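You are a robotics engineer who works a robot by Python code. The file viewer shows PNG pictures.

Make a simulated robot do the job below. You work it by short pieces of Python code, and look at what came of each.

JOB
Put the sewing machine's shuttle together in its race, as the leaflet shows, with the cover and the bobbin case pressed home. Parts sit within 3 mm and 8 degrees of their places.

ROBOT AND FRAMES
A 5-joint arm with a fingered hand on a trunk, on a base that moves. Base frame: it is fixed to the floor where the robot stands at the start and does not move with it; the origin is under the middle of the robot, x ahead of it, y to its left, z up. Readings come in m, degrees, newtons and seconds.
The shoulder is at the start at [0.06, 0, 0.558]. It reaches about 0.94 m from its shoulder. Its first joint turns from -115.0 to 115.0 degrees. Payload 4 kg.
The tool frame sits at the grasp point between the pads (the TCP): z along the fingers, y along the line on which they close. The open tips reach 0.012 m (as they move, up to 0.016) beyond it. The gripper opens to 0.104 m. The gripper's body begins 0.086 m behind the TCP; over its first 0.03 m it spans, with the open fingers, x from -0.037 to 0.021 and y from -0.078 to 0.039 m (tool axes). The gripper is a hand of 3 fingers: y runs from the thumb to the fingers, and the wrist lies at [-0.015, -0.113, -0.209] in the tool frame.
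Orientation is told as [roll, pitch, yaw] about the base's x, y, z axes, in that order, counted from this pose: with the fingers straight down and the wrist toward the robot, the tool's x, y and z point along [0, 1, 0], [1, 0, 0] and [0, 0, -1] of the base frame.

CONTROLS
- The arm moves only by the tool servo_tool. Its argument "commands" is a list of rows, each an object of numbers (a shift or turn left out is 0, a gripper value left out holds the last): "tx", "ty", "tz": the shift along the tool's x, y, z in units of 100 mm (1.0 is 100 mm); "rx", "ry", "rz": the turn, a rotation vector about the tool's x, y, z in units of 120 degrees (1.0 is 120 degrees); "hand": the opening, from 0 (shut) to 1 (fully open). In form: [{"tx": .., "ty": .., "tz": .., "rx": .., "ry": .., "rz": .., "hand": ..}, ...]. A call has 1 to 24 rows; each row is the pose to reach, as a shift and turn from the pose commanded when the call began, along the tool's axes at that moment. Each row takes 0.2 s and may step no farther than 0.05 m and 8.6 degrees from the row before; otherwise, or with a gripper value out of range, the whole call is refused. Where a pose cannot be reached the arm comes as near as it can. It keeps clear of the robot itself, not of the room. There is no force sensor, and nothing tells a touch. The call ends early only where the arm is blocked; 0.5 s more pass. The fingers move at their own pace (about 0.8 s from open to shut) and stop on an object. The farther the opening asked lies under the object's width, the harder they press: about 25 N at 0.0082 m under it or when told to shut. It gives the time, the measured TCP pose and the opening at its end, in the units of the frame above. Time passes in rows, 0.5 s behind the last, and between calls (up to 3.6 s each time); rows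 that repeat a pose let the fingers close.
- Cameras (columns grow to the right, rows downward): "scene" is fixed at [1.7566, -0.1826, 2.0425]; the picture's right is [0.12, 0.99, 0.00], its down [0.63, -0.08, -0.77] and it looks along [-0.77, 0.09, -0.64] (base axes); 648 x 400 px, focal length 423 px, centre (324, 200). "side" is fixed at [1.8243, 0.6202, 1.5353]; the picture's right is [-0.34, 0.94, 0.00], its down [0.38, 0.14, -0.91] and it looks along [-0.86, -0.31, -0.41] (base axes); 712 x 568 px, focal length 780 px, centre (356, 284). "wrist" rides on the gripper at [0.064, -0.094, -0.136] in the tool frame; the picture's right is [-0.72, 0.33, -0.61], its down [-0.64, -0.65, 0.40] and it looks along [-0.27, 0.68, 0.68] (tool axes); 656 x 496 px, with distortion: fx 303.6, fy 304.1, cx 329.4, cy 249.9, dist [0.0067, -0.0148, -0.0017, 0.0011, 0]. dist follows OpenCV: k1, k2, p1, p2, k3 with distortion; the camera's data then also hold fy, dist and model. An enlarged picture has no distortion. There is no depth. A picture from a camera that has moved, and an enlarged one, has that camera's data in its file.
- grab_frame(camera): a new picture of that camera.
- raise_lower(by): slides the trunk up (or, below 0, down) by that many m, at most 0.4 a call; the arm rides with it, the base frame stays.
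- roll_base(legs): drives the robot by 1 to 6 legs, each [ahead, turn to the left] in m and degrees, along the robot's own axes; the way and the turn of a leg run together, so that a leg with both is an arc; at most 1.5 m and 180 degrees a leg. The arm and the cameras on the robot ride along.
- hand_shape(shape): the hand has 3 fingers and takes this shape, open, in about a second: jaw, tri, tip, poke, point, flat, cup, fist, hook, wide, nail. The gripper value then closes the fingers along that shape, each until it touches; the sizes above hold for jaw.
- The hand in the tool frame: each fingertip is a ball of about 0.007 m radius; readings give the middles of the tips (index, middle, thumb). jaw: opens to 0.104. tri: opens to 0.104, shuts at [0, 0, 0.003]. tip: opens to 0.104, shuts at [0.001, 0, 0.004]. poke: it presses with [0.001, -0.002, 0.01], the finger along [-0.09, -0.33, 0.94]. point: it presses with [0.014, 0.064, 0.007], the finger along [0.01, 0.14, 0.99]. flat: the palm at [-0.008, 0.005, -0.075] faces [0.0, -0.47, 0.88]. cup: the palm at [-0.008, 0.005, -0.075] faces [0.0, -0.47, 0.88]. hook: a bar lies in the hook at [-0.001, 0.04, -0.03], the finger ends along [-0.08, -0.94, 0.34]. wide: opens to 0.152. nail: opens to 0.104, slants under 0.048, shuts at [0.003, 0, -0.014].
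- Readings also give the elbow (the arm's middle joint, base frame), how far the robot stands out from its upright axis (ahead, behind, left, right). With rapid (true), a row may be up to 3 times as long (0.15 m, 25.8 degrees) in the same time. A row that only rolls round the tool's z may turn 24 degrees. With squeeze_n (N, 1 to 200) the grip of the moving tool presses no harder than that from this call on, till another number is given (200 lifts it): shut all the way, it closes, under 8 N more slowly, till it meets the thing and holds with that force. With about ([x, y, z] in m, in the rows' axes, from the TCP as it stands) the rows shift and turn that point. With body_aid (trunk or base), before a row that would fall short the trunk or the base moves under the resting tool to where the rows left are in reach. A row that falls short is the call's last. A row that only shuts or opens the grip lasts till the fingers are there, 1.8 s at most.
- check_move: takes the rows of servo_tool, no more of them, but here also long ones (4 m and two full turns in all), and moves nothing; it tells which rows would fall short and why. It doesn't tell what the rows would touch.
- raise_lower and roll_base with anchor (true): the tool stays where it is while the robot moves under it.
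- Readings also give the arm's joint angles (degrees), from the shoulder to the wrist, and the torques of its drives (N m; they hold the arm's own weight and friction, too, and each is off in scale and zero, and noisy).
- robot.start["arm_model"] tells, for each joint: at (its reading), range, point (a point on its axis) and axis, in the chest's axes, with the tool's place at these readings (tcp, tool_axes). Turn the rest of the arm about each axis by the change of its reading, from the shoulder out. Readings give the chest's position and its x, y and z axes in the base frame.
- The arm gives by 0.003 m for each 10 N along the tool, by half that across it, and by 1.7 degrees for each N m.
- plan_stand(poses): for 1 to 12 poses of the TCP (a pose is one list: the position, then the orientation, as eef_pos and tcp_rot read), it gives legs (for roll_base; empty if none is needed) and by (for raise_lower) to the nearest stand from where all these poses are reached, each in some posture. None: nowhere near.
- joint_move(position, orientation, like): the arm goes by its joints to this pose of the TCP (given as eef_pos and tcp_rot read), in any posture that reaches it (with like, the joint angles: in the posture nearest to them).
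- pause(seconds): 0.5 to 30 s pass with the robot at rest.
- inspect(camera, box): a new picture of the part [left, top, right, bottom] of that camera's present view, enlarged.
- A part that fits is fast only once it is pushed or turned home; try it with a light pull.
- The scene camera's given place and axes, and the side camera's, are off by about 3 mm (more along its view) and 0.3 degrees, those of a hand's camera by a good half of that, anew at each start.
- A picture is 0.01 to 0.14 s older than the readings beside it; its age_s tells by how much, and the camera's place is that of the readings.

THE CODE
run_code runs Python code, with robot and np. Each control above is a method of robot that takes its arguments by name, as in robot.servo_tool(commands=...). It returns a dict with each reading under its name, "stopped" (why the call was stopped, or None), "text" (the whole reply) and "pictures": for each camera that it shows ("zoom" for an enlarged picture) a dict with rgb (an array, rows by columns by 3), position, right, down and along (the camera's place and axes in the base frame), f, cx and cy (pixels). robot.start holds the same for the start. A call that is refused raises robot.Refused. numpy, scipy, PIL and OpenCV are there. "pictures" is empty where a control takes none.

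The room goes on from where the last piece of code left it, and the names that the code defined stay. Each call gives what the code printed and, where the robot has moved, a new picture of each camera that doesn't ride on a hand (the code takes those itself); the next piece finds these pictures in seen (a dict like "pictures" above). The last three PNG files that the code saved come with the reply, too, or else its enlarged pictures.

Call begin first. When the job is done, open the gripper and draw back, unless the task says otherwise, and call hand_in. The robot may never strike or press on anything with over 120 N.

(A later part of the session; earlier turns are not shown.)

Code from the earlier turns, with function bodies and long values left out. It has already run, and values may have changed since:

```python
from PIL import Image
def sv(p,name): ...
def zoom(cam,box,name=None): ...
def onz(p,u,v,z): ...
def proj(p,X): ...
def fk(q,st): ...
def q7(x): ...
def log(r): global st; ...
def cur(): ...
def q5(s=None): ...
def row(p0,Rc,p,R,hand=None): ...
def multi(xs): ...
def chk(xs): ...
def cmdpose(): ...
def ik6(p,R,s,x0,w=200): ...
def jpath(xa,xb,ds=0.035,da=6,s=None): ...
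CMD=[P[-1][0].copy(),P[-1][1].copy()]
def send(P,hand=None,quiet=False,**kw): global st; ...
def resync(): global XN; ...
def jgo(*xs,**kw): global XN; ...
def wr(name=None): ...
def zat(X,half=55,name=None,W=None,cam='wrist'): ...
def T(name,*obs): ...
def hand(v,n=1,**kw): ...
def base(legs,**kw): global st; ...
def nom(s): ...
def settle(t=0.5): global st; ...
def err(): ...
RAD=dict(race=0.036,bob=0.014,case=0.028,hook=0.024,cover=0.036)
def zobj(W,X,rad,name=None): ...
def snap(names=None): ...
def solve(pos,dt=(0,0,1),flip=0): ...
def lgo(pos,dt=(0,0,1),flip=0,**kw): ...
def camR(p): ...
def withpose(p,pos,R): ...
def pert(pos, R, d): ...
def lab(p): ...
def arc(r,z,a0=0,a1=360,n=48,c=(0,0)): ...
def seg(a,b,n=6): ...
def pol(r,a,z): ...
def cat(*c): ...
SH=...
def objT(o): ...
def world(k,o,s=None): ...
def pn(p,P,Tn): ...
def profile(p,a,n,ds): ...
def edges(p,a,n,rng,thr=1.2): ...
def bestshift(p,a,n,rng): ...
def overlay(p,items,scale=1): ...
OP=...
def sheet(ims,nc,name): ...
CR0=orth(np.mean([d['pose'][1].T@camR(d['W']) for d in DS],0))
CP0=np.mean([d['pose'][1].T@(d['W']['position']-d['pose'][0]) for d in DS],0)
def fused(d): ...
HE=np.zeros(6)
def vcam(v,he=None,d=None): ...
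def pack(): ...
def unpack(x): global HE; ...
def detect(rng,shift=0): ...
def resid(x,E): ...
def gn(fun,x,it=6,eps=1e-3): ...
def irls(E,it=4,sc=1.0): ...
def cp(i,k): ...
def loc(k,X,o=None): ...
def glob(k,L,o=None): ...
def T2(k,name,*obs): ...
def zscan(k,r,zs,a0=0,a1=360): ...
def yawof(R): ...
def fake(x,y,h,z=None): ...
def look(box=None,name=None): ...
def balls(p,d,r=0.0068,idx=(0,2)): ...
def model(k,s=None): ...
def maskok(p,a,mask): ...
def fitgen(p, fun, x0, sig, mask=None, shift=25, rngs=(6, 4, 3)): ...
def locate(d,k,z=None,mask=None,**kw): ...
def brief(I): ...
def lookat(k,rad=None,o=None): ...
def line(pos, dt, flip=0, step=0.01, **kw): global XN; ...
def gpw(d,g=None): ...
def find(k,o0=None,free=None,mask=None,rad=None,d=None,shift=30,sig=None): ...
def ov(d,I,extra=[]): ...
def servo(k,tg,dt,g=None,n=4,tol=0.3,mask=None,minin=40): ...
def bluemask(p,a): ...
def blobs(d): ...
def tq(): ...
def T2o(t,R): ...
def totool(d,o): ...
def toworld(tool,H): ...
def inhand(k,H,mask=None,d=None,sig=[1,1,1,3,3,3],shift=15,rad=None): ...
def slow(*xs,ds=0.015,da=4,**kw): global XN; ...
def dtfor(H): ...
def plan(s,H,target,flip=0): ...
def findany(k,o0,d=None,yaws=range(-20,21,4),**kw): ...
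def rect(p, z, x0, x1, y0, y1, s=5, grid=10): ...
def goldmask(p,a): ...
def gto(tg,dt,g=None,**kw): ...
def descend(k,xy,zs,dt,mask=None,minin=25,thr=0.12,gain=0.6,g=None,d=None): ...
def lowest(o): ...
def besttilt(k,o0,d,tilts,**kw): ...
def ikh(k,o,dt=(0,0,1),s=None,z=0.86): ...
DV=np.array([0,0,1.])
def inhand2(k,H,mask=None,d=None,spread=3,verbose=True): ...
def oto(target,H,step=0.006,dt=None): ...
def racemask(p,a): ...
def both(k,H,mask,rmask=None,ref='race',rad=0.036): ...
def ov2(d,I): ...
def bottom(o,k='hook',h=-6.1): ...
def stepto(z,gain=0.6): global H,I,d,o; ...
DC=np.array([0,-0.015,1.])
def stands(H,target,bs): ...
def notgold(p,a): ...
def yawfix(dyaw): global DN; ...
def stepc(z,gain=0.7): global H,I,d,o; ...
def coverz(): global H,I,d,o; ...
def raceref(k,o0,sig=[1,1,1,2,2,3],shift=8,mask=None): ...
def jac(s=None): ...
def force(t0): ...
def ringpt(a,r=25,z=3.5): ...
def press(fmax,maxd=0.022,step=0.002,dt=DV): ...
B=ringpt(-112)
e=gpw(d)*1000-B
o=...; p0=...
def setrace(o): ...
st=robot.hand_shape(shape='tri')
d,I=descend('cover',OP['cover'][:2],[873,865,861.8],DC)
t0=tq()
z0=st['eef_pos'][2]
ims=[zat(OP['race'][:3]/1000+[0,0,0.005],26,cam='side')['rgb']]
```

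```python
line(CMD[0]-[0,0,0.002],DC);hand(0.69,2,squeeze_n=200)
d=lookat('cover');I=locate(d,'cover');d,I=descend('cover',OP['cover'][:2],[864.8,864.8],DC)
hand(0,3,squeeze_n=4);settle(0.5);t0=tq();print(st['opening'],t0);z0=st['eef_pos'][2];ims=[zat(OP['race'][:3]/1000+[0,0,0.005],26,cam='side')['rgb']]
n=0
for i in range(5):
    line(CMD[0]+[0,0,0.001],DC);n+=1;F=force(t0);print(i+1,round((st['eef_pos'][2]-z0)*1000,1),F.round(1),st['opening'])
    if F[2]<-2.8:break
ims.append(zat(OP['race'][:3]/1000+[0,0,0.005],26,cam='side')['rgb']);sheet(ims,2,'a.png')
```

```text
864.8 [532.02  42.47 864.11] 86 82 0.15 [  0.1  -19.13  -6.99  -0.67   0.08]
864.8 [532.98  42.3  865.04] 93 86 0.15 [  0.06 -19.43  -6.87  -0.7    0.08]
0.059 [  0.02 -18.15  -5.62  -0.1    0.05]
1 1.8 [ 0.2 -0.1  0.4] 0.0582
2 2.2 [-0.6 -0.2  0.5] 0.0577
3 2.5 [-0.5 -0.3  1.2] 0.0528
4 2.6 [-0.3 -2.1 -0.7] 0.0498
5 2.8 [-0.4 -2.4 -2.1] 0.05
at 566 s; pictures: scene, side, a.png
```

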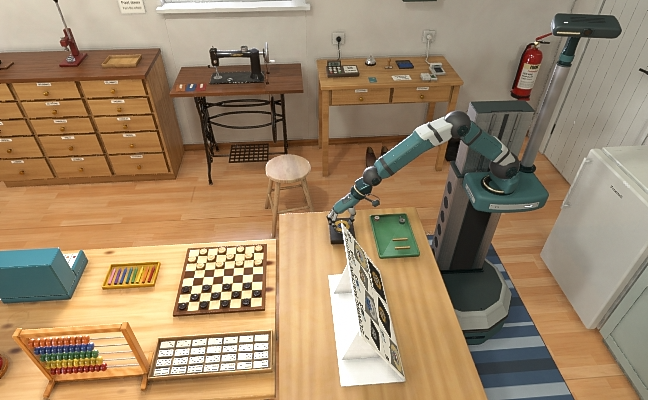

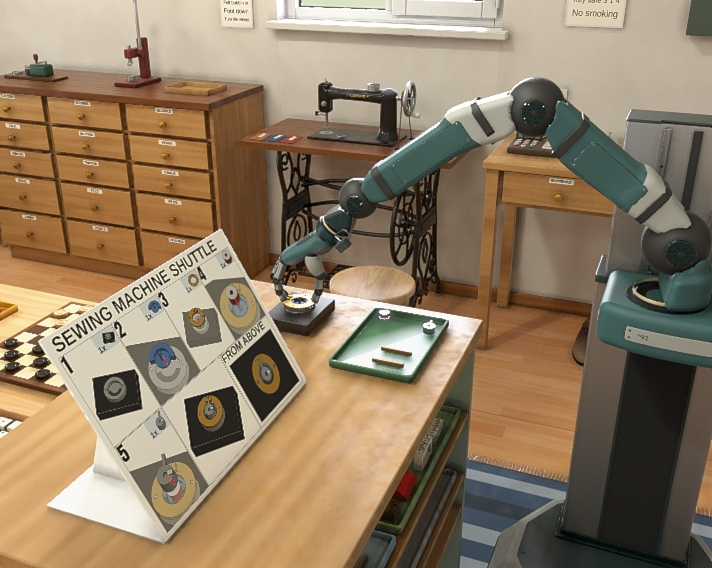

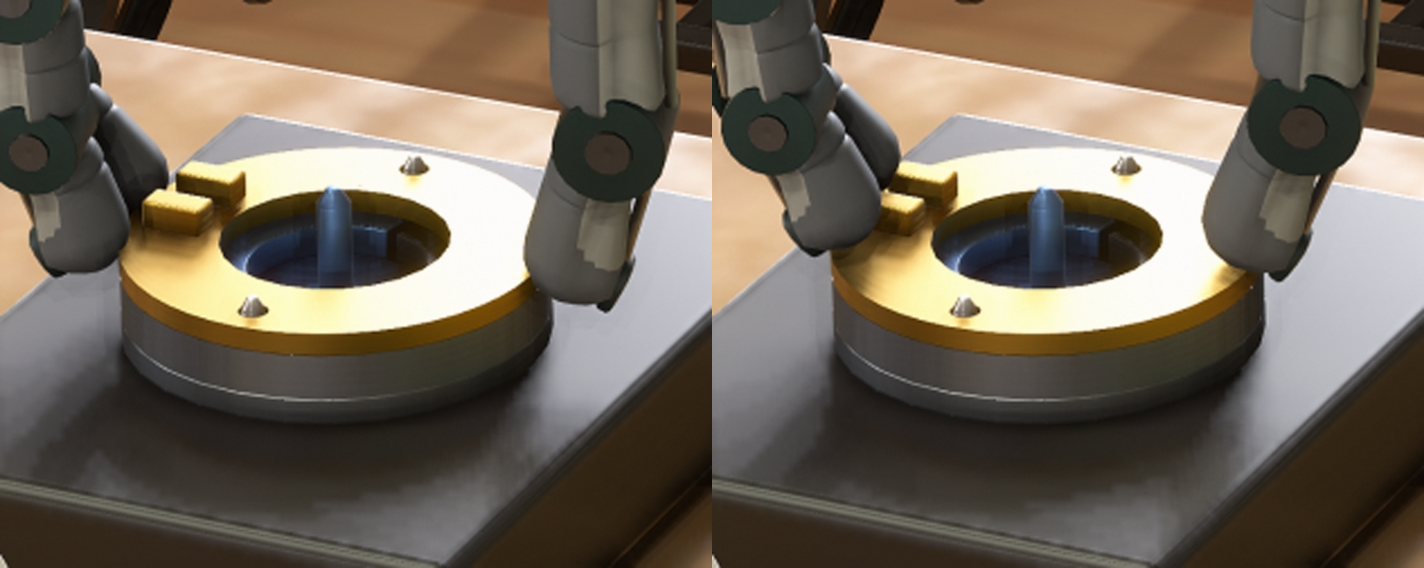

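```python
hand(0.69,2,squeeze_n=200)
d=lookat('cover');I=locate(d,'cover');d,I=descend('cover',OP['cover'][:2],[864,861.3,861.3],DC)
tf=tq()
hand(0,4,squeeze_n=2);settle(0.5);print(st['opening'],force(tf).round(1));z0=st['eef_pos'][2]
def sidez(): return zoom('side',[275,280,327,321])
S=[sidez()]
for i in range(5):
    line(CMD[0]+[0,0,0.001],DC);F=force(tf);print(i+1,round((st['eef_pos'][2]-z0)*1000,1),F.round(1),st['opening']);S.append(sidez())
    if F[2]<-4.5 or st['opening']<0.056:break
sheet([s['rgb'] for s in (S[0],S[len(S)//2],S[-2],S[-1])],2,'a.png')
```

```text
864 [533.28  42.6  864.28] 88 84 0.13 [  0.07 -19.34  -6.89  -0.67   0.08]
861.3 [532.1   42.4  861.23] 84 81 0.13 [  0.09 -19.26  -7.    -0.68   0.08]
861.3 [532.12  42.43 861.24] 84 81 0.13 [  0.06 -19.56  -6.92  -0.65   0.08]
0.06 [ 0.2 -1.   0.2]
1 0.5 [-0.4 -1.6 -0.3] 0.06
2 0.7 [ 0.2 -0.6 -0.5] 0.0595
3 1.1 [ 0.2 -0.6 -0.7] 0.0594
4 4.8 [ 0.2 -1.   0.9] 0.0589
5 4.6 [-0.  -0.7 -0. ] 0.0585
at 576 s; pictures: scene, side, a.png
```

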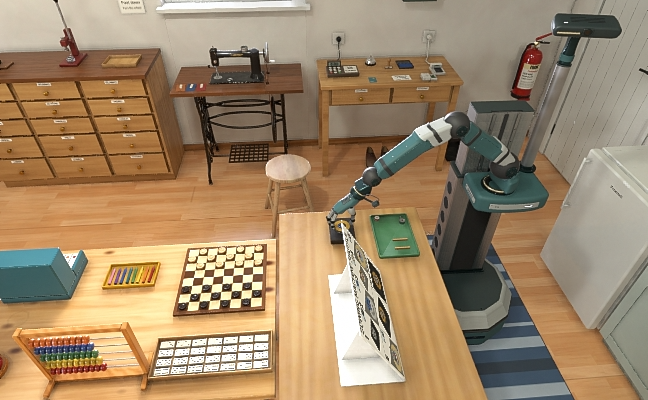

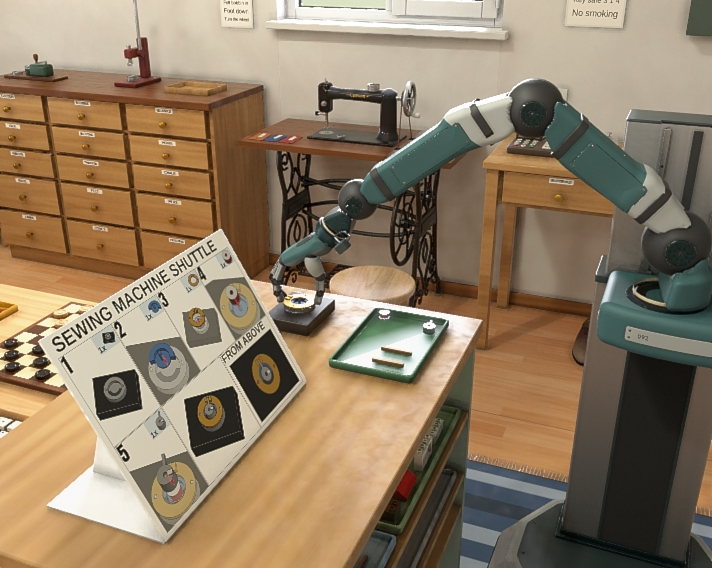

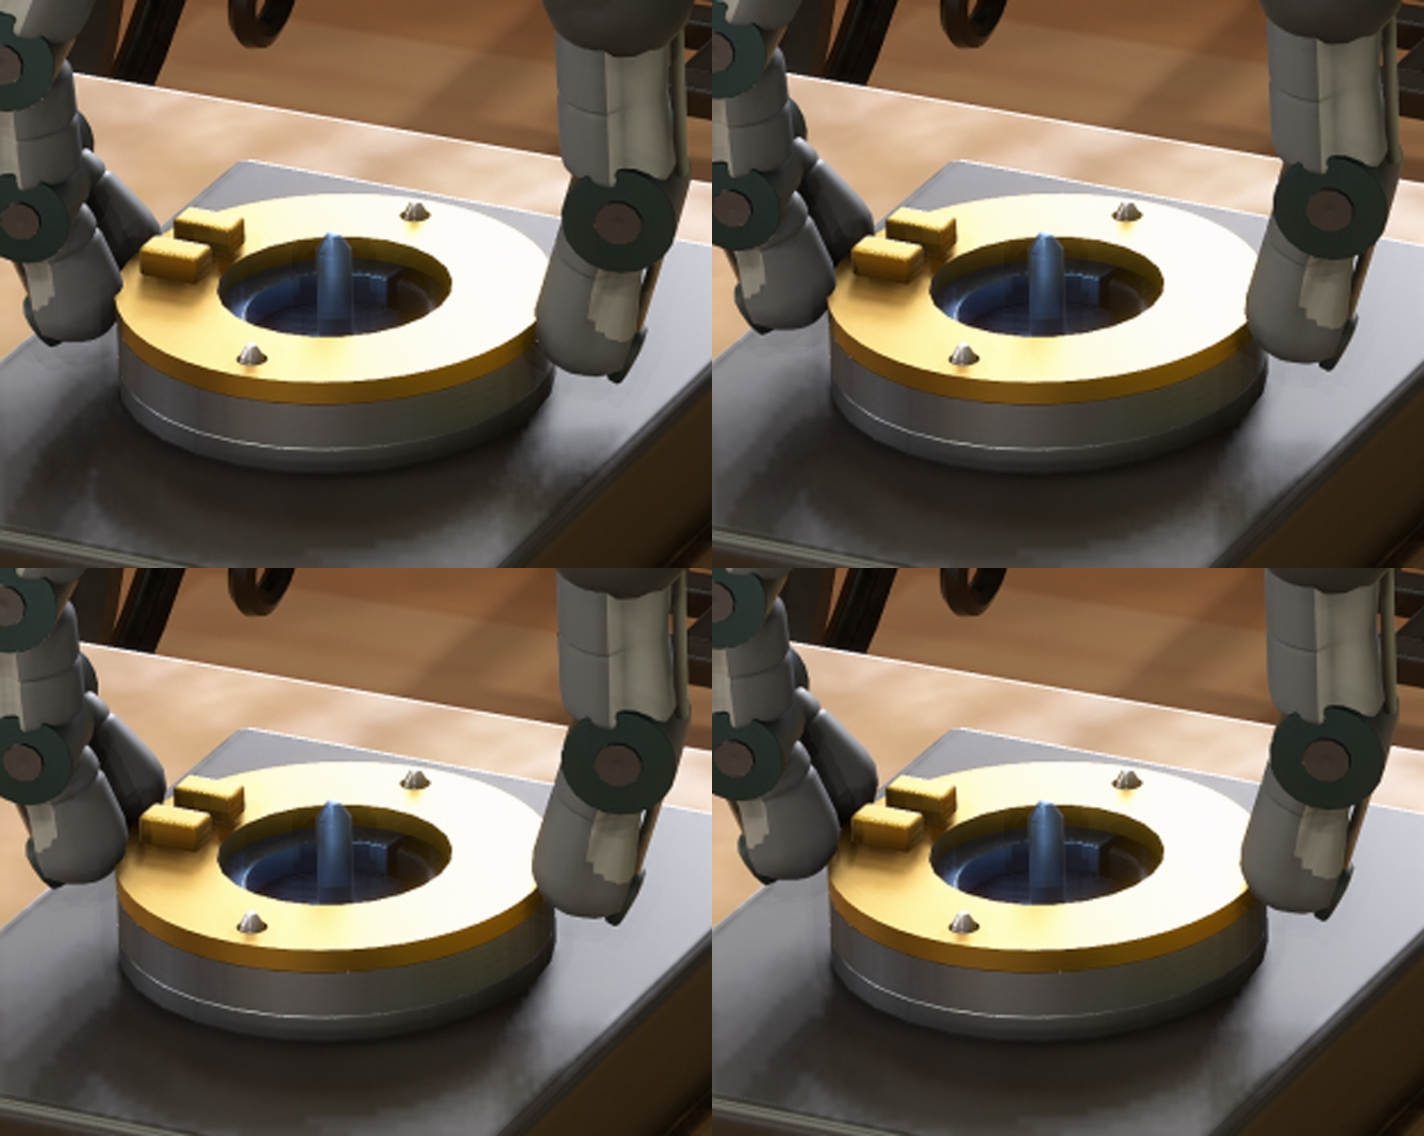

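```python
hand(0.69,2,squeeze_n=200)
d=lookat('cover');I=locate(d,'cover');d,I=descend('cover',OP['cover'][:2],[863,861.3,861.3],DC)
tf=tq()
hand(0,4,squeeze_n=3.3);settle(0.5);print(st['opening'],force(tf).round(1));z0=st['eef_pos'][2]
S=[sidez()]
for i in range(7):
    line(CMD[0]+[0,0,0.0008],DC);F=force(tf);print(i+1,round((st['eef_pos'][2]-z0)*1000,1),F.round(1),st['opening']);S.append(sidez())
    if F[2]<-5 or st['opening']<0.056 or st['eef_pos'][2]-z0>0.0025:break
hand(0.69,2,squeeze_n=200)
sheet([s['rgb'] for s in (S[0],S[len(S)//2],S[-2],S[-1])],2,'a.png')
```

```text
863 [532.43  42.58 863.26] 91 87 0.16 [  0.05 -19.44  -6.91  -0.68   0.09]
861.3 [532.36  42.8  860.31] 84 81 0.15 [  0.05 -19.51  -6.8   -0.68   0.09]
861.3 [532.32  42.67 861.51] 86 81 0.12 [  0.14 -19.26  -6.91  -0.67   0.08]
0.0592 [ 0.2 -2.2  0.2]
1 0.5 [-0.2 -3.5 -1. ] 0.0592
2 1.3 [ 0.1 -3.6 -1.3] 0.0591
3 1.0 [-0.  -4.1 -2.5] 0.059
4 1.3 [ 1.1 -4.6 -2.8] 0.059
5 1.4 [-0.1 -5.  -3.3] 0.059
6 4.7 [ 0.2 -1.5  1. ] 0.0577
at 587 s; pictures: scene, side, a.png
```

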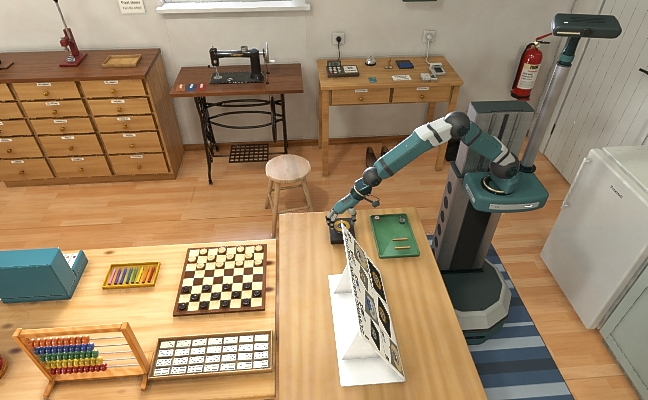

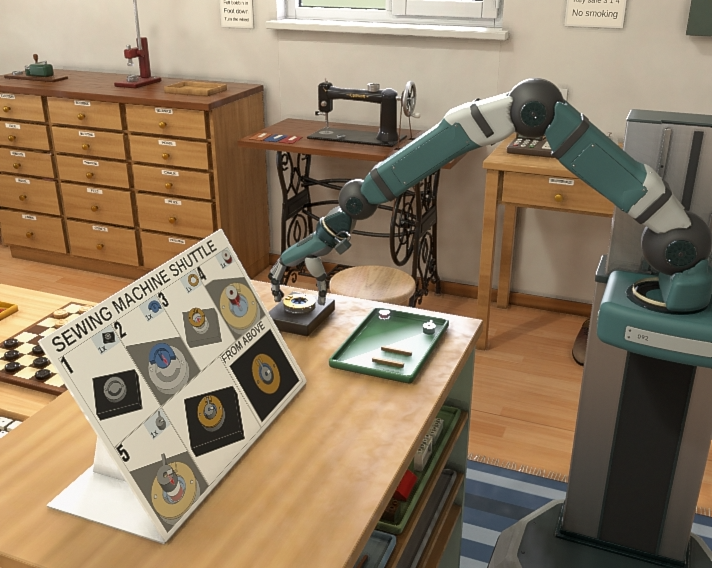

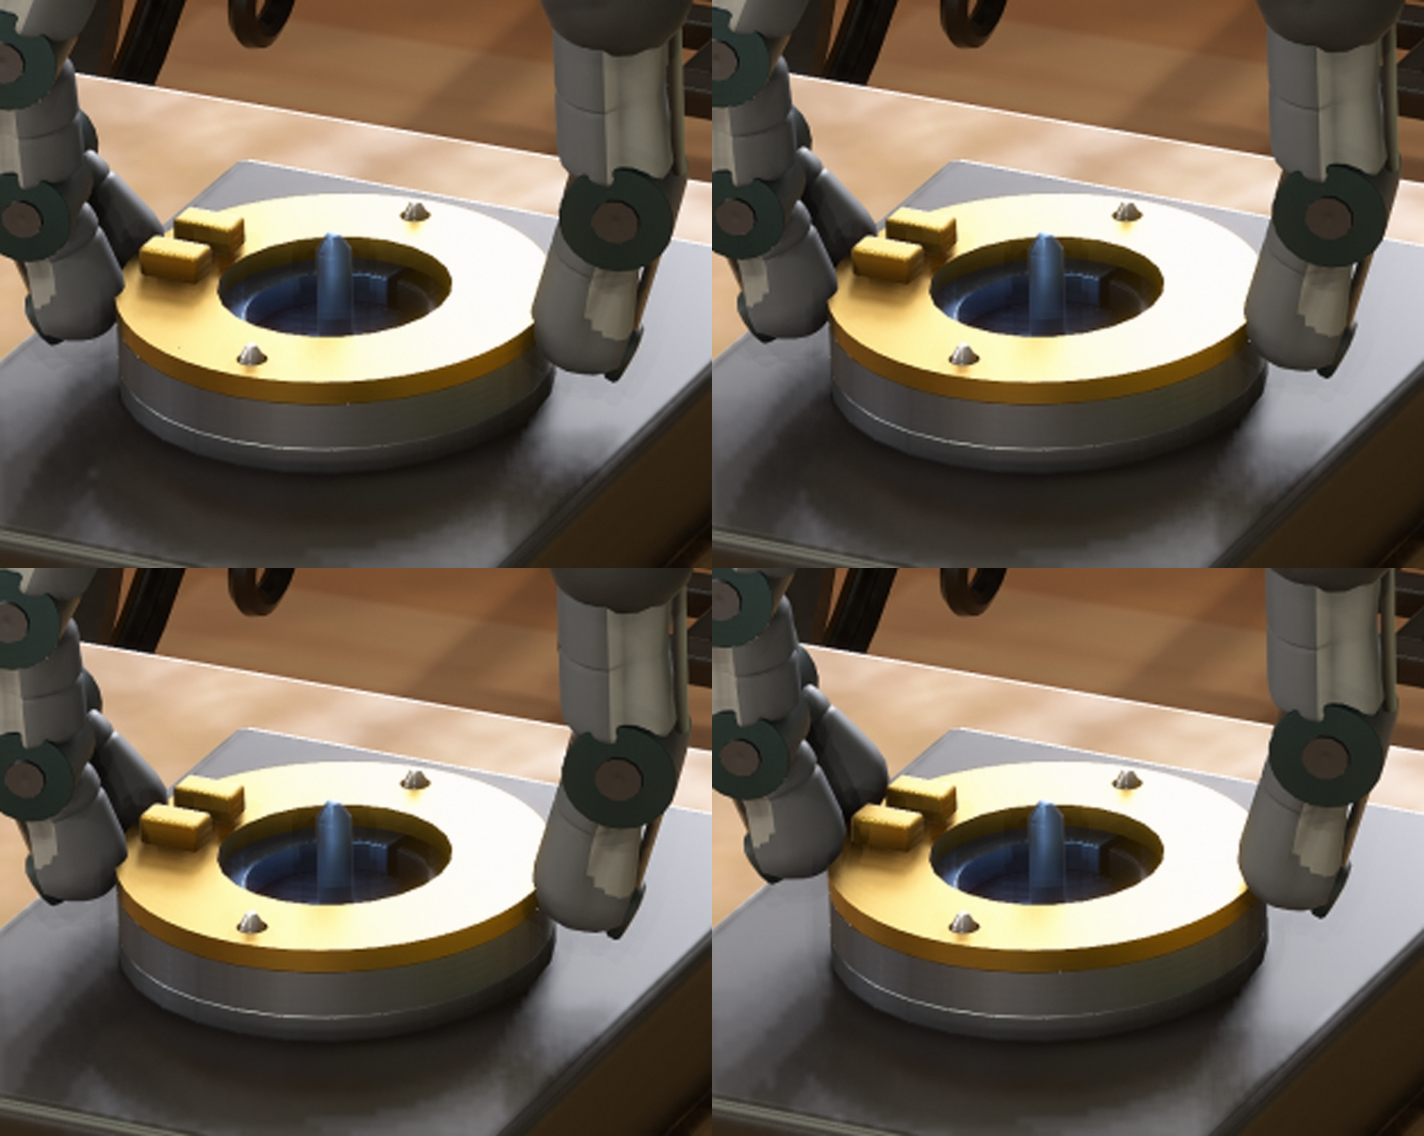

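```python
line(CMD[0]+[0,0,0.05],DC)
o,I,d=raceref('cover',OP['cover'],shift=20)
line([0.50,0.19,0.92],DV,step=0.02)
st=robot.hand_shape(shape='poke');hand(0,2);print(st['fingertips'])
GP=np.array([0.002,0.0005,0.003]);DP=np.array([0,-0.36,0.93])
gto([*OP['bob'][:2],875],DP);o,I,d=find('bob');print(o-OP['bob'],I['n'],I['inl']);sv(d['W'],'c.png')
gto([*OP['bob'][:2],852],DP,step=0.005);o,I,d=find('bob');print(o-OP['bob'],I['n'],I['inl'],gpw(d),tq())
Image.fromarray(ov(d,I,[(balls(d['z'],d,idx=(0,)),(255,255,0))])).save('a.png');zat(OP['bob'][:3]/1000+[0,0,0.01],30,'b.png',cam='side')
```

```text
cover [ 1.04  0.47  3.95 -0.1   0.06 -0.03] 114 109 0.12
[[0.0015, 0.0005, 0.0026], [-0.0086, -0.0047, -0.0468], [0.0061, -0.0041, -0.0408]]
[-0.1705  0.3689  0.3418 -0.     -0.      0.1506] 64 64
[ 0.1352  0.4516  0.0588 -0.     -0.     -0.0082] 64 64 [0.4728 0.2035 0.852 ] [  0.04 -13.05  -4.1   -0.89   0.1 ]
at 597 s; pictures: scene, side, c.png, a.png, b.png
```

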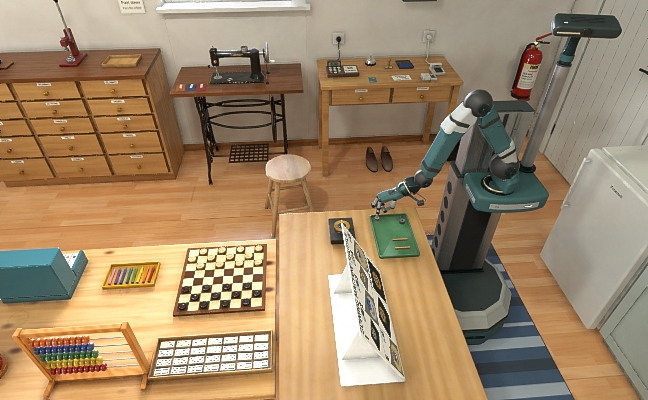

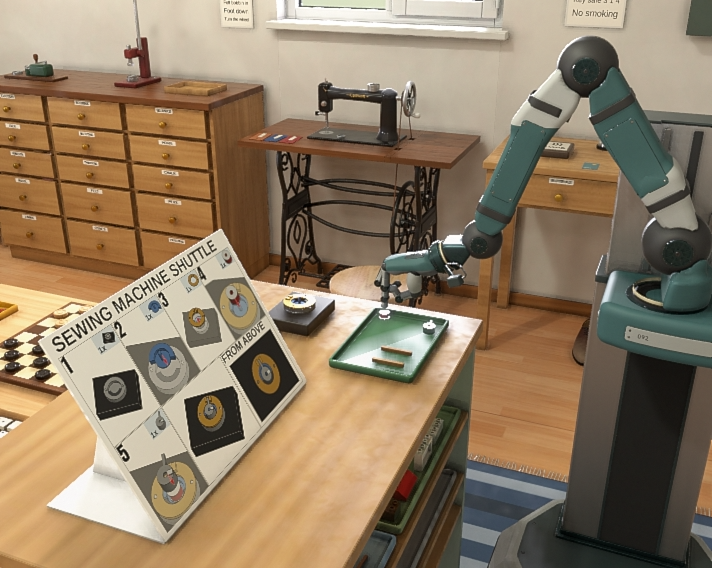

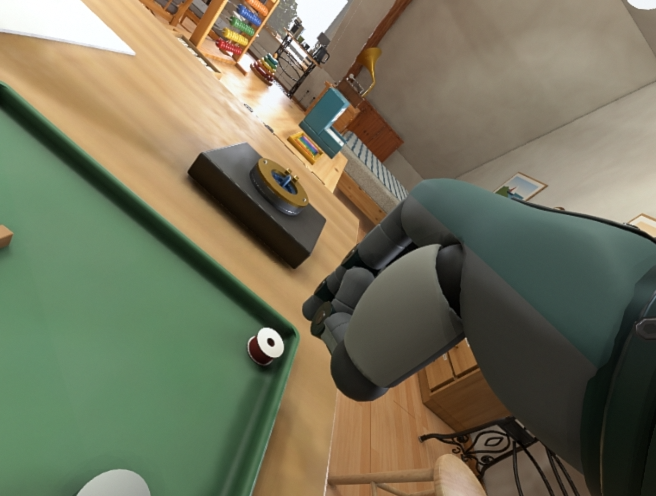

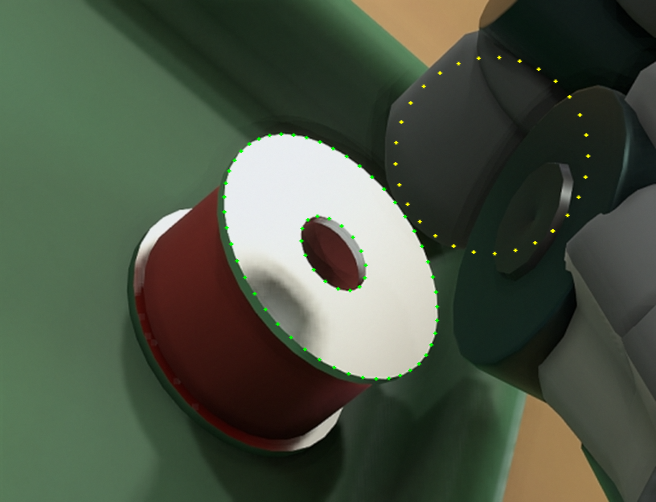

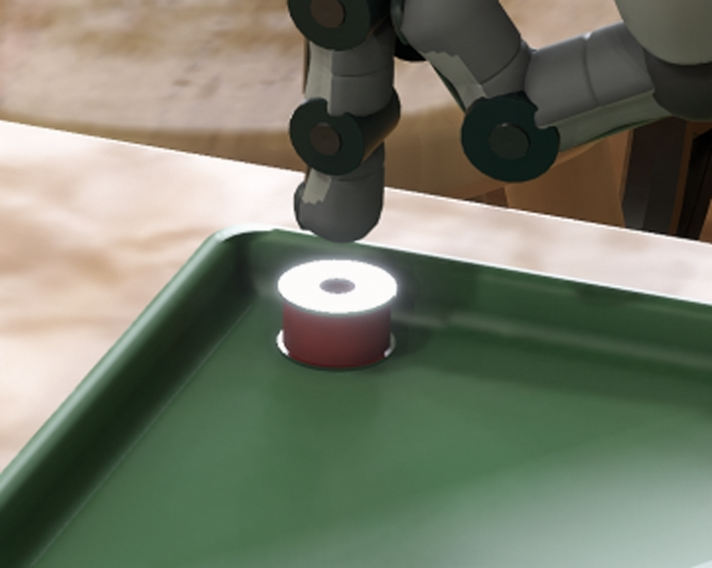

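```python
line(CMD[0]+[0.0008,-0.0006,-0.006],DP,step=0.002)
t0,p0=press(1.6,maxd=0.009,step=0.001,dt=DP)
line(CMD[0]+[0.007,0.007,0],DP,step=0.0015);print(force(t0).round(1))
o0=OP['bob']+[7,7,0,0,0,0];o,I,d=find('bob',o0,sig=[5,5,1,5,5,1],shift=40);print(o,I['n'],I['inl'],gpw(d))
Image.fromarray(ov(d,I,[(balls(d['z'],d,idx=(0,)),(255,255,0))])).save('a.png');zat(OP['bob'][:3]/1000+[0,0,0.01],30,'b.png',cam='side')
```

```text
1.0 2.3 [0.3 0.4 0.3] [0.0015, 0.0005, 0.0026]
2.0 1.3 [ 0.4 -0.9 -0.5] [0.0015, 0.0005, 0.0026]
3.0 3.4 [0.3 1.1 0.9] [0.0015, 0.0005, 0.0026]
4.0 4.9 [0.3 0.4 1.2] [0.0015, 0.0005, 0.0026]
5.0 4.1 [ 0.2 -2.1  1. ] [0.002, 0.0015, 0.0026]
[-0.6 -2.2  2. ]
[481.1059 212.3551 835.3711   1.3552  -0.3842   0.0002] 28 22 [0.4807 0.2096 0.8421]
at 603 s; pictures: scene, side, a.png, b.png
```

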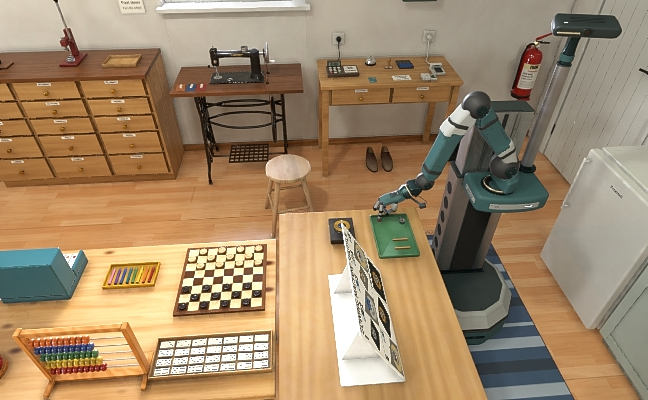

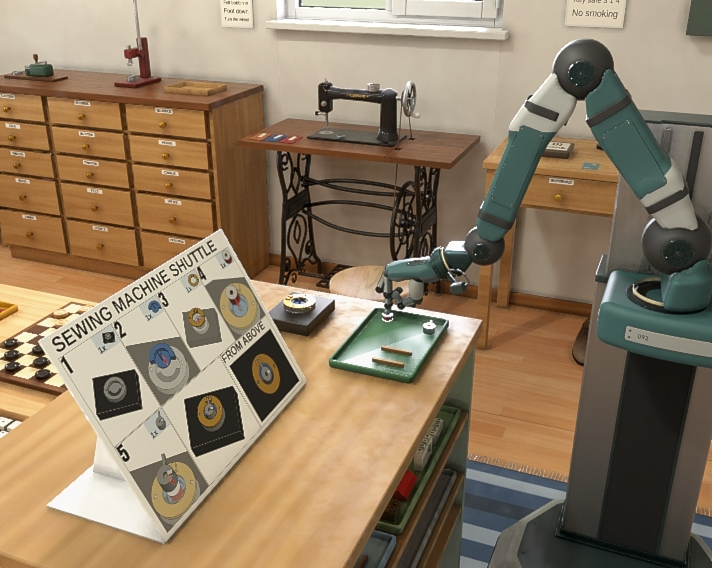

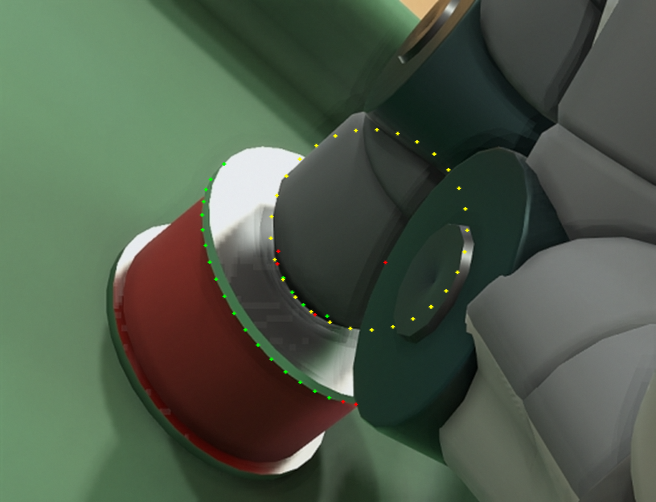

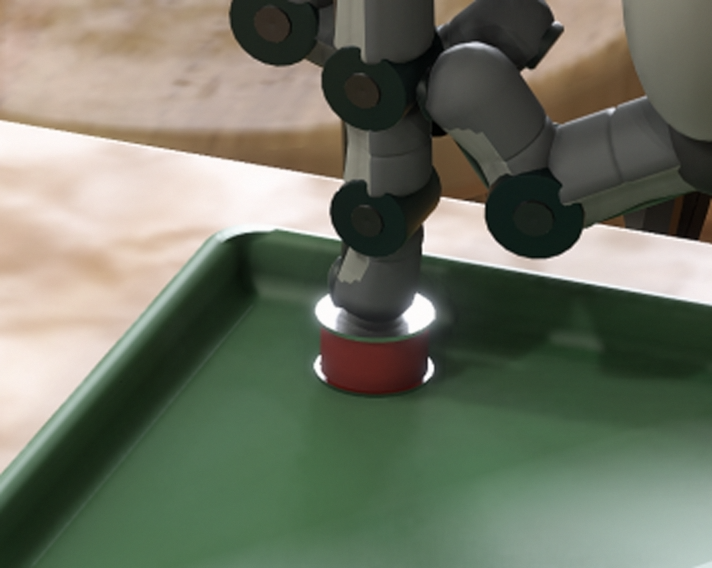

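```python
line(CMD[0]+[0.030,0.018,0],DP,step=0.002);print(force(t0).round(1))
line(CMD[0]+[0,0,0.03],DP,step=0.003)
o,I,d=find('bob',np.array([510.6,228,836.45,0,0,0]),shift=45);print(o,I['n'],I['inl']);ims=[ov(d,I)]
if I['inl']>50:OP['bob']=o.copy();OP['bob'][2]=836.45
gto([*OP['case'][:2],875],DP);o,I,d=find('case');print(o-OP['case'],I['n'],I['inl'])
gto([*OP['case'][:2],853],DP,step=0.005);o,I,d=find('case');print(o-OP['case'],I['n'],I['inl'],gpw(d),tq())
ims.append(ov(d,I,[(balls(d['z'],d,idx=(0,)),(255,255,0))]));sheet(ims,2,'a.png');zat(OP['case'][:3]/1000+[0,0,0.01],36,'b.png',cam='side')
```

```text
[-1.2 -0.6  5.4]
[512.6741 232.023  836.2555   0.      -0.      -2.517 ] 3 3
Traceback (most recent call last):
  File "code101", line 5, in <module>
    gto([*OP['case'][:2],875],DP);o,I,d=find('case');print(o-OP['case'],I['n'],I['inl'])
    ~~~^^^^^^^^^^^^^^^^^^^^^^^^^^
  File "code61", line 10, in gto
    x,R,e=ik(tg,st,dt,x0=XN);return line(tg-R@g,dt,**kw)
                                    ~~~~^^^^^^^^^^^^^^^^
  File "code42", line 41, in line
    p=a+(pos-a)*i/n;x,R,e=ik(p,st,d0+(dt-d0)*i/n,x0=x);assert e<0.3,(e,x);P.append((p,R))
                                                              ^^^^^
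AssertionError: (np.float64(1.514654135504171), array([ 80.9754,  16.1472, 147.    , -41.0601,  -0.0262]))
at 611 s; pictures: scene, side, 1269_zoom.png
```

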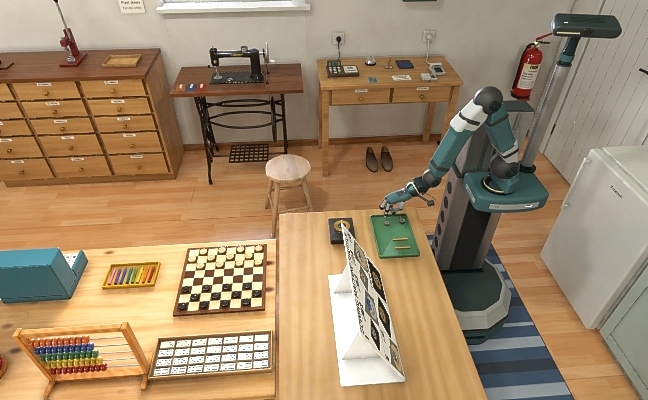

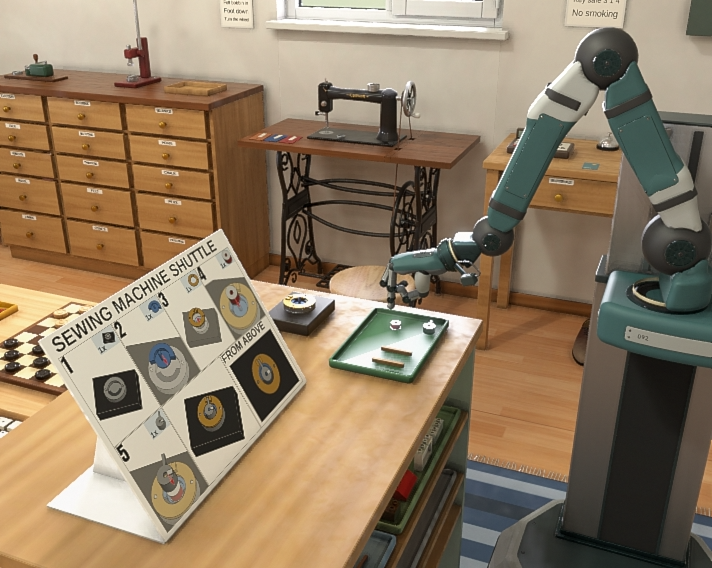

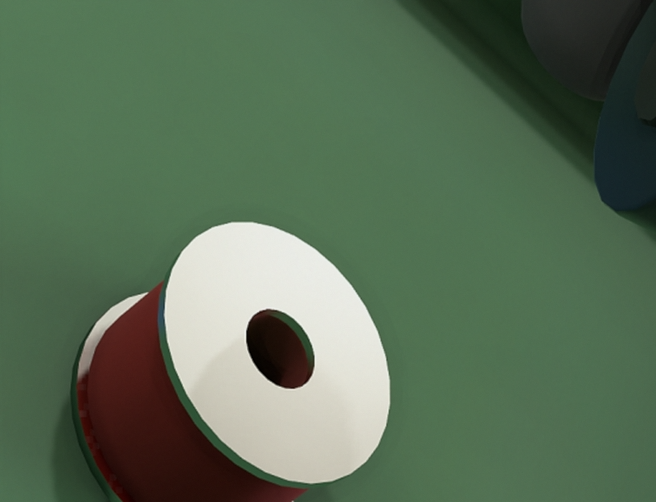

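```python
X=onz(d['z'],281,348,0.83645)*1000;o,I,d=find('bob',np.r_[X,0,0,0],shift=20);print(o,I['n'],I['inl']);OP['bob']=o.copy();OP['bob'][2]=836.45
line(CMD[0]+[0,0,0.03],DV)
st=robot.hand_shape(shape='tri')
for v in (0.2,0.25,0.17,0.22,0.28):
    hand(v,2);print(st['opening'],st['fingertips'])
d=look();sv(d['W'],'a.png');zat(d['tool'][0],36,'b.png',cam='side')
```

```text
[511.1818 239.3167 836.4026   0.      -0.       2.4876] 64 64
0.0185 [[0.0074, 0.017, 0.0041], [-0.0084, 0.0184, 0.0043], [-0.0002, -0.0175, 0.0031]]
0.0238 [[0.0082, 0.0207, 0.0039], [-0.0092, 0.0202, 0.0038], [0.0009, -0.0208, 0.0031]]
0.015 [[0.0093, 0.0158, 0.0036], [-0.0094, 0.0152, 0.0038], [-0.0004, -0.0158, 0.0028]]
0.0215 [[0.0085, 0.02, 0.0037], [-0.009, 0.0179, 0.0048], [-0.0005, -0.0194, 0.0026]]
0.0278 [[0.0094, 0.0213, 0.004], [-0.0083, 0.0212, 0.0044], [-0.0012, -0.0234, 0.0028]]
at 621 s; pictures: scene, side, a.png, b.png
```

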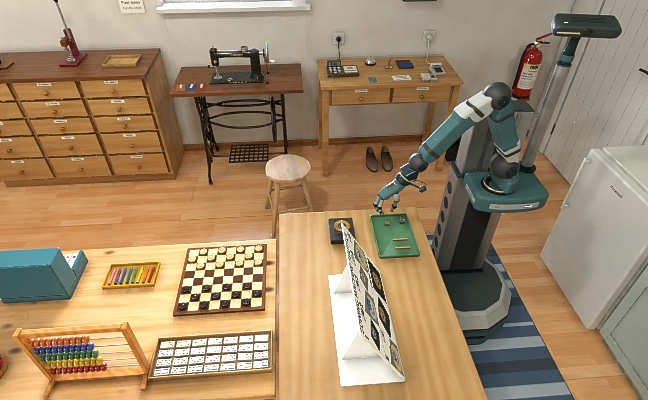

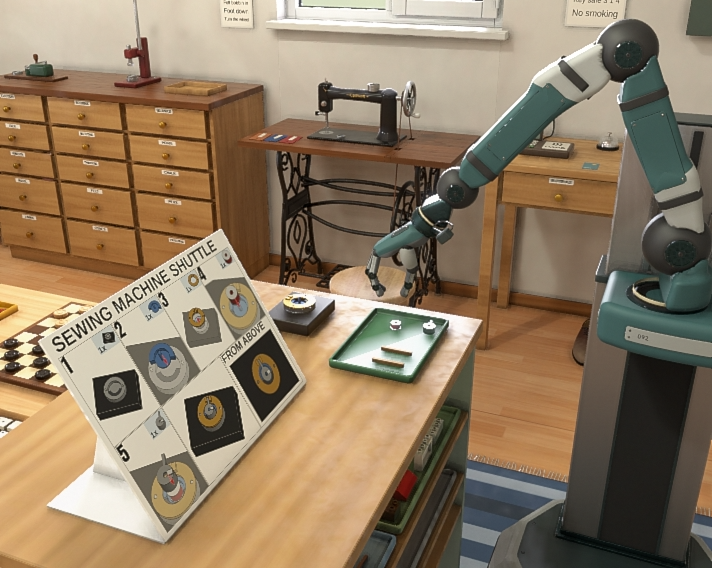

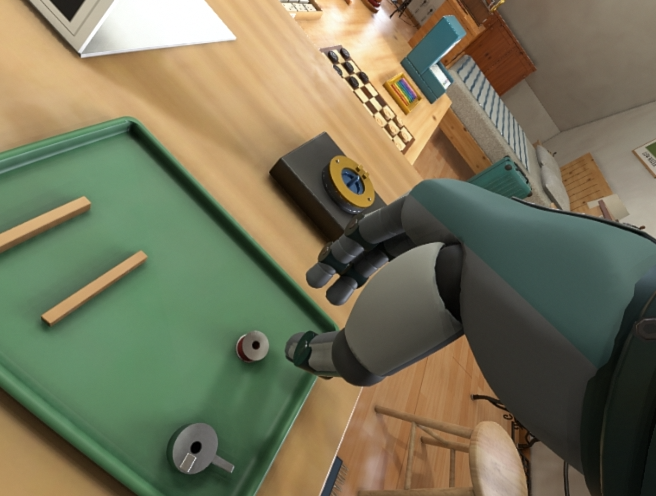

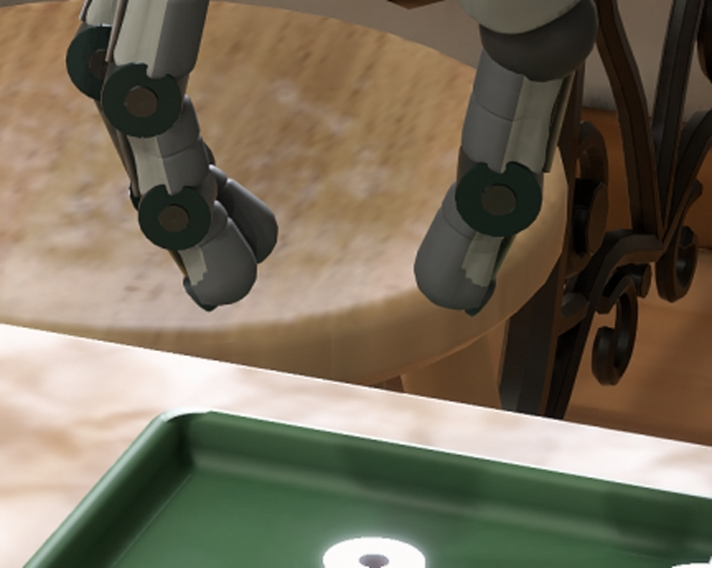

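```python
hand(0.25,2);GP=np.array([0,0.0016,0.0035]);DB=np.array([0,-0.035,1.])
gto([*OP['bob'][:2],865],DB);d=lookat('bob');I=locate(d,'bob');print(I['n'],I['inl'])
d,I=descend('bob',OP['bob'][:2],[850,842,837,835,834.2],DB,minin=20)
Image.fromarray(ov(d,I,[(balls(d['z'],d,idx=(0,1,2)),(255,255,0))])).save('a.png');zat(OP['bob'][:3]/1000,24,'b.png',cam='side')
```

```text
51 50
850 [511.06 238.94 849.32] 25 13 0.99 [  0.06 -12.59  -5.08  -0.67   0.08]
BAD FIT
at 625 s; pictures: scene, side, a.png, b.png
```

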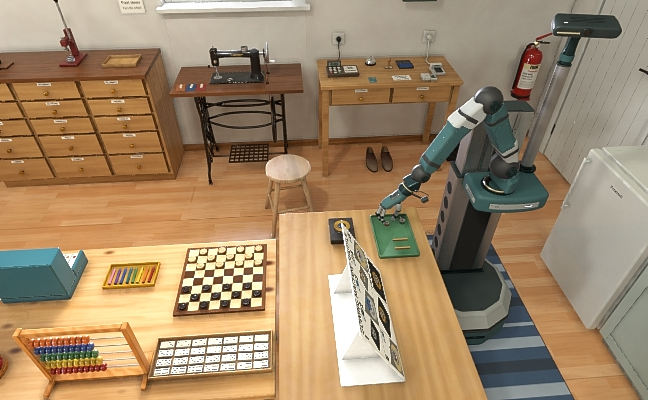

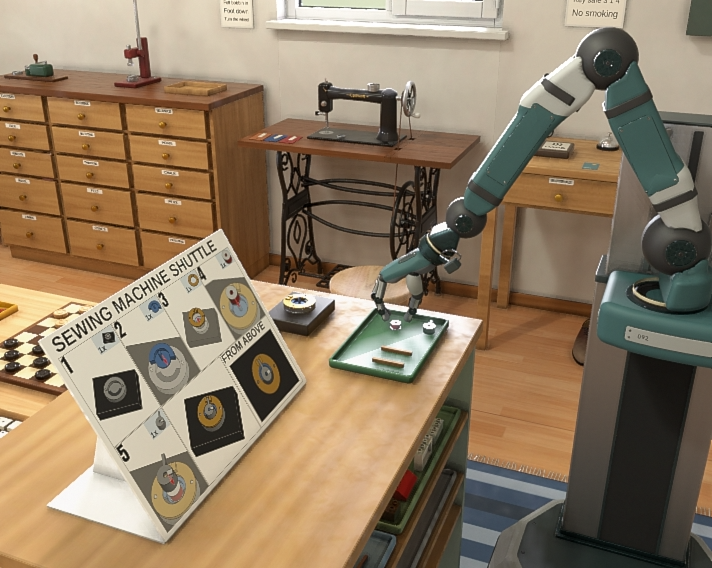

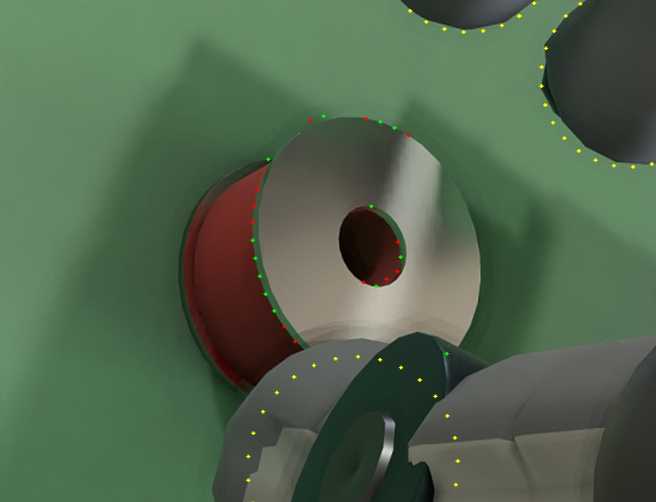

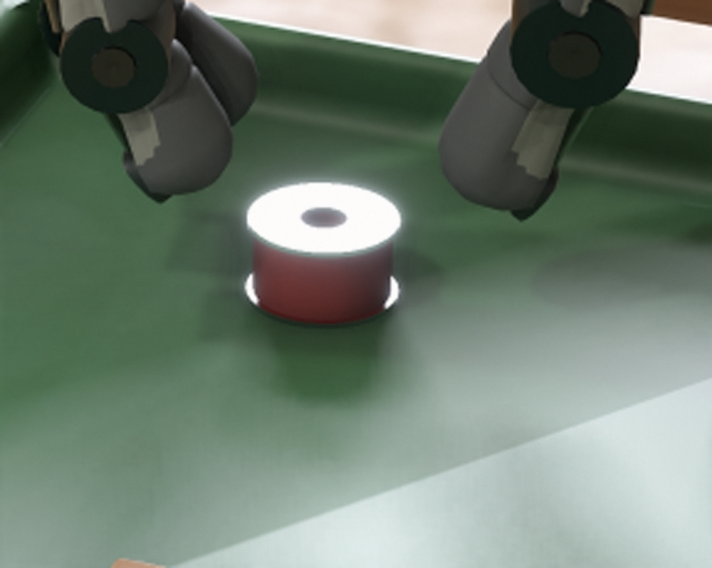

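```python
_model2=model;CAMA=dict(bob=None,case=None);HT=dict(bob=11.1,case=13.5)
def model(k,s=None):
    m=_model2(k,s)
    if k in CAMA and CAMA[k] is not None: m=cat(m,arc(SH[k][0],-HT[k],CAMA[k]-65,CAMA[k]+65,18))
    return m
def setcam(k,d,o):
    v=loc(k,d['cam'][0],o);CAMA[k]=np.degrees(np.arctan2(v[1],v[0]))
def multifit(z,fun,x0,sig,starts,mask=None,shift=25):
    best=None
    for s in starts:
        f2=lambda x:fun(x)
        x,I=fitgen2(z,fun,x0,sig,np.array(x0)+s,mask,shift)
        if best is None or I['inl']-I['med']>best[1]['inl']-best[1]['med']:best=(x,I)
    return best
def fitgen2(p,fun,x0,sig,xs,mask=None,shift=25,rngs=(7,5,3)):
    x=np.array(xs,float);x0=np.array(x0,float);sig=np.array(sig,float)
    for it,rg in enumerate(rngs):
        q,P,Tn=fun(x);a,n=pn(q,P,Tn);m=maskok(q,a,mask)
        if it==0 and shift:a=a+bestshift(p,a[m],n[m],shift)
        e,ok=edges(p,a,n,rg);ok&=maskok(q,a,mask)
        if ok.sum()<6:return x,dict(n=0,inl=0,med=9,sd=sig,e=e[ok],bad=e[ok])
        def raw(x):
            q,P,_=fun(x);return ((proj(q,P)-e)*n).sum(1)[ok]
        for j in range(4):
            z=raw(x);w=0.7/np.sqrt(1+(z/(10 if (it==0 and j==0) else 1.5 if it==0 else 0.9))**2)
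            x,A=gn(lambda x:np.r_[raw(x)*w,(x-x0)/sig],x,1)
    z=raw(x);return x,dict(n=int(ok.sum()),inl=int((np.abs(z)<1.2).sum()),med=round(float(np.median(np.abs(z))),2),sd=np.sqrt(np.diag(np.linalg.inv(A))).round(2),e=e[ok][np.abs(z)<1.2],bad=e[ok][np.abs(z)>=1.2])
def locate(d,k,z=None,mask=None,shift=25):
    if k in CAMA:setcam(k,d,OP[k])
    z=z or d['z'];lab(z);P,Tn=world(k,OP[k]);c0=d['cam'];fun=lambda x:(withpose(z,*pert(*c0,x)),P,Tn);best=None
    for sh,s in [(shift,(0,0,0)),(8,(0,0,0)),(6,(.7,0,0)),(6,(-.7,0,0)),(6,(0,.7,0)),(6,(0,-.7,0))]:
        x,I=fitgen2(z,fun,np.zeros(6),[1,1,1,.06,.06,.06],np.r_[s,0,0,0],mask,sh)
        if best is None or I['inl']-I['med']>best[1]['inl']-best[1]['med']:best=(x,I)
        if I['inl']>0.85*I['n'] and I['inl']>0.6*len(P):break
    x,I=best
    d['cam']=pert(*c0,x);hp,hR=pert(np.zeros(3),np.eye(3),HE)
    Rc=d['cam'][1]@hR.T;pc=d['cam'][0]-Rc@hp;Rt=Rc@CR0.T;d['tool']=(pc-Rt@CP0,Rt)
    d['Wc']=withpose(d['W'],*d['cam'])
    if 'z' in d:d['z']=withpose(d['z'],*d['cam'])
    I['x']=x;return I
RAD['bob']=0.019
d=lookat('bob');I=locate(d,'bob');print(gpw(d)*1000,I['n'],I['inl'],I['med'])
if I['inl']>35: d,I=descend('bob',OP['bob'][:2],[842,837,835,834.2],DB,minin=25)
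Image.fromarray(ov(d,I,[(balls(d['z'],d,idx=(0,1,2)),(255,255,0))])).save('a.png');zat(OP['bob'][:3]/1000,24,'b.png',cam='side')
```

```text
[511.7056 239.5945 849.8972] 68 66 0.4
842 [511.38 239.13 840.77] 71 69 0.32 [  0.15 -12.67  -4.93  -0.66   0.09]
837 [511.23 239.04 837.04] 75 74 0.29 [ -0.05 -13.08  -4.86  -0.66   0.1 ]
835 [511.12 239.   835.32] 76 74 0.3 [  0.05 -12.91  -4.92  -0.67   0.08]
834.2 [511.1  239.85 834.39] 76 74 0.38 [  0.03 -12.53  -4.61  -0.61   0.08]
at 630 s; pictures: scene, side, a.png, b.png
```

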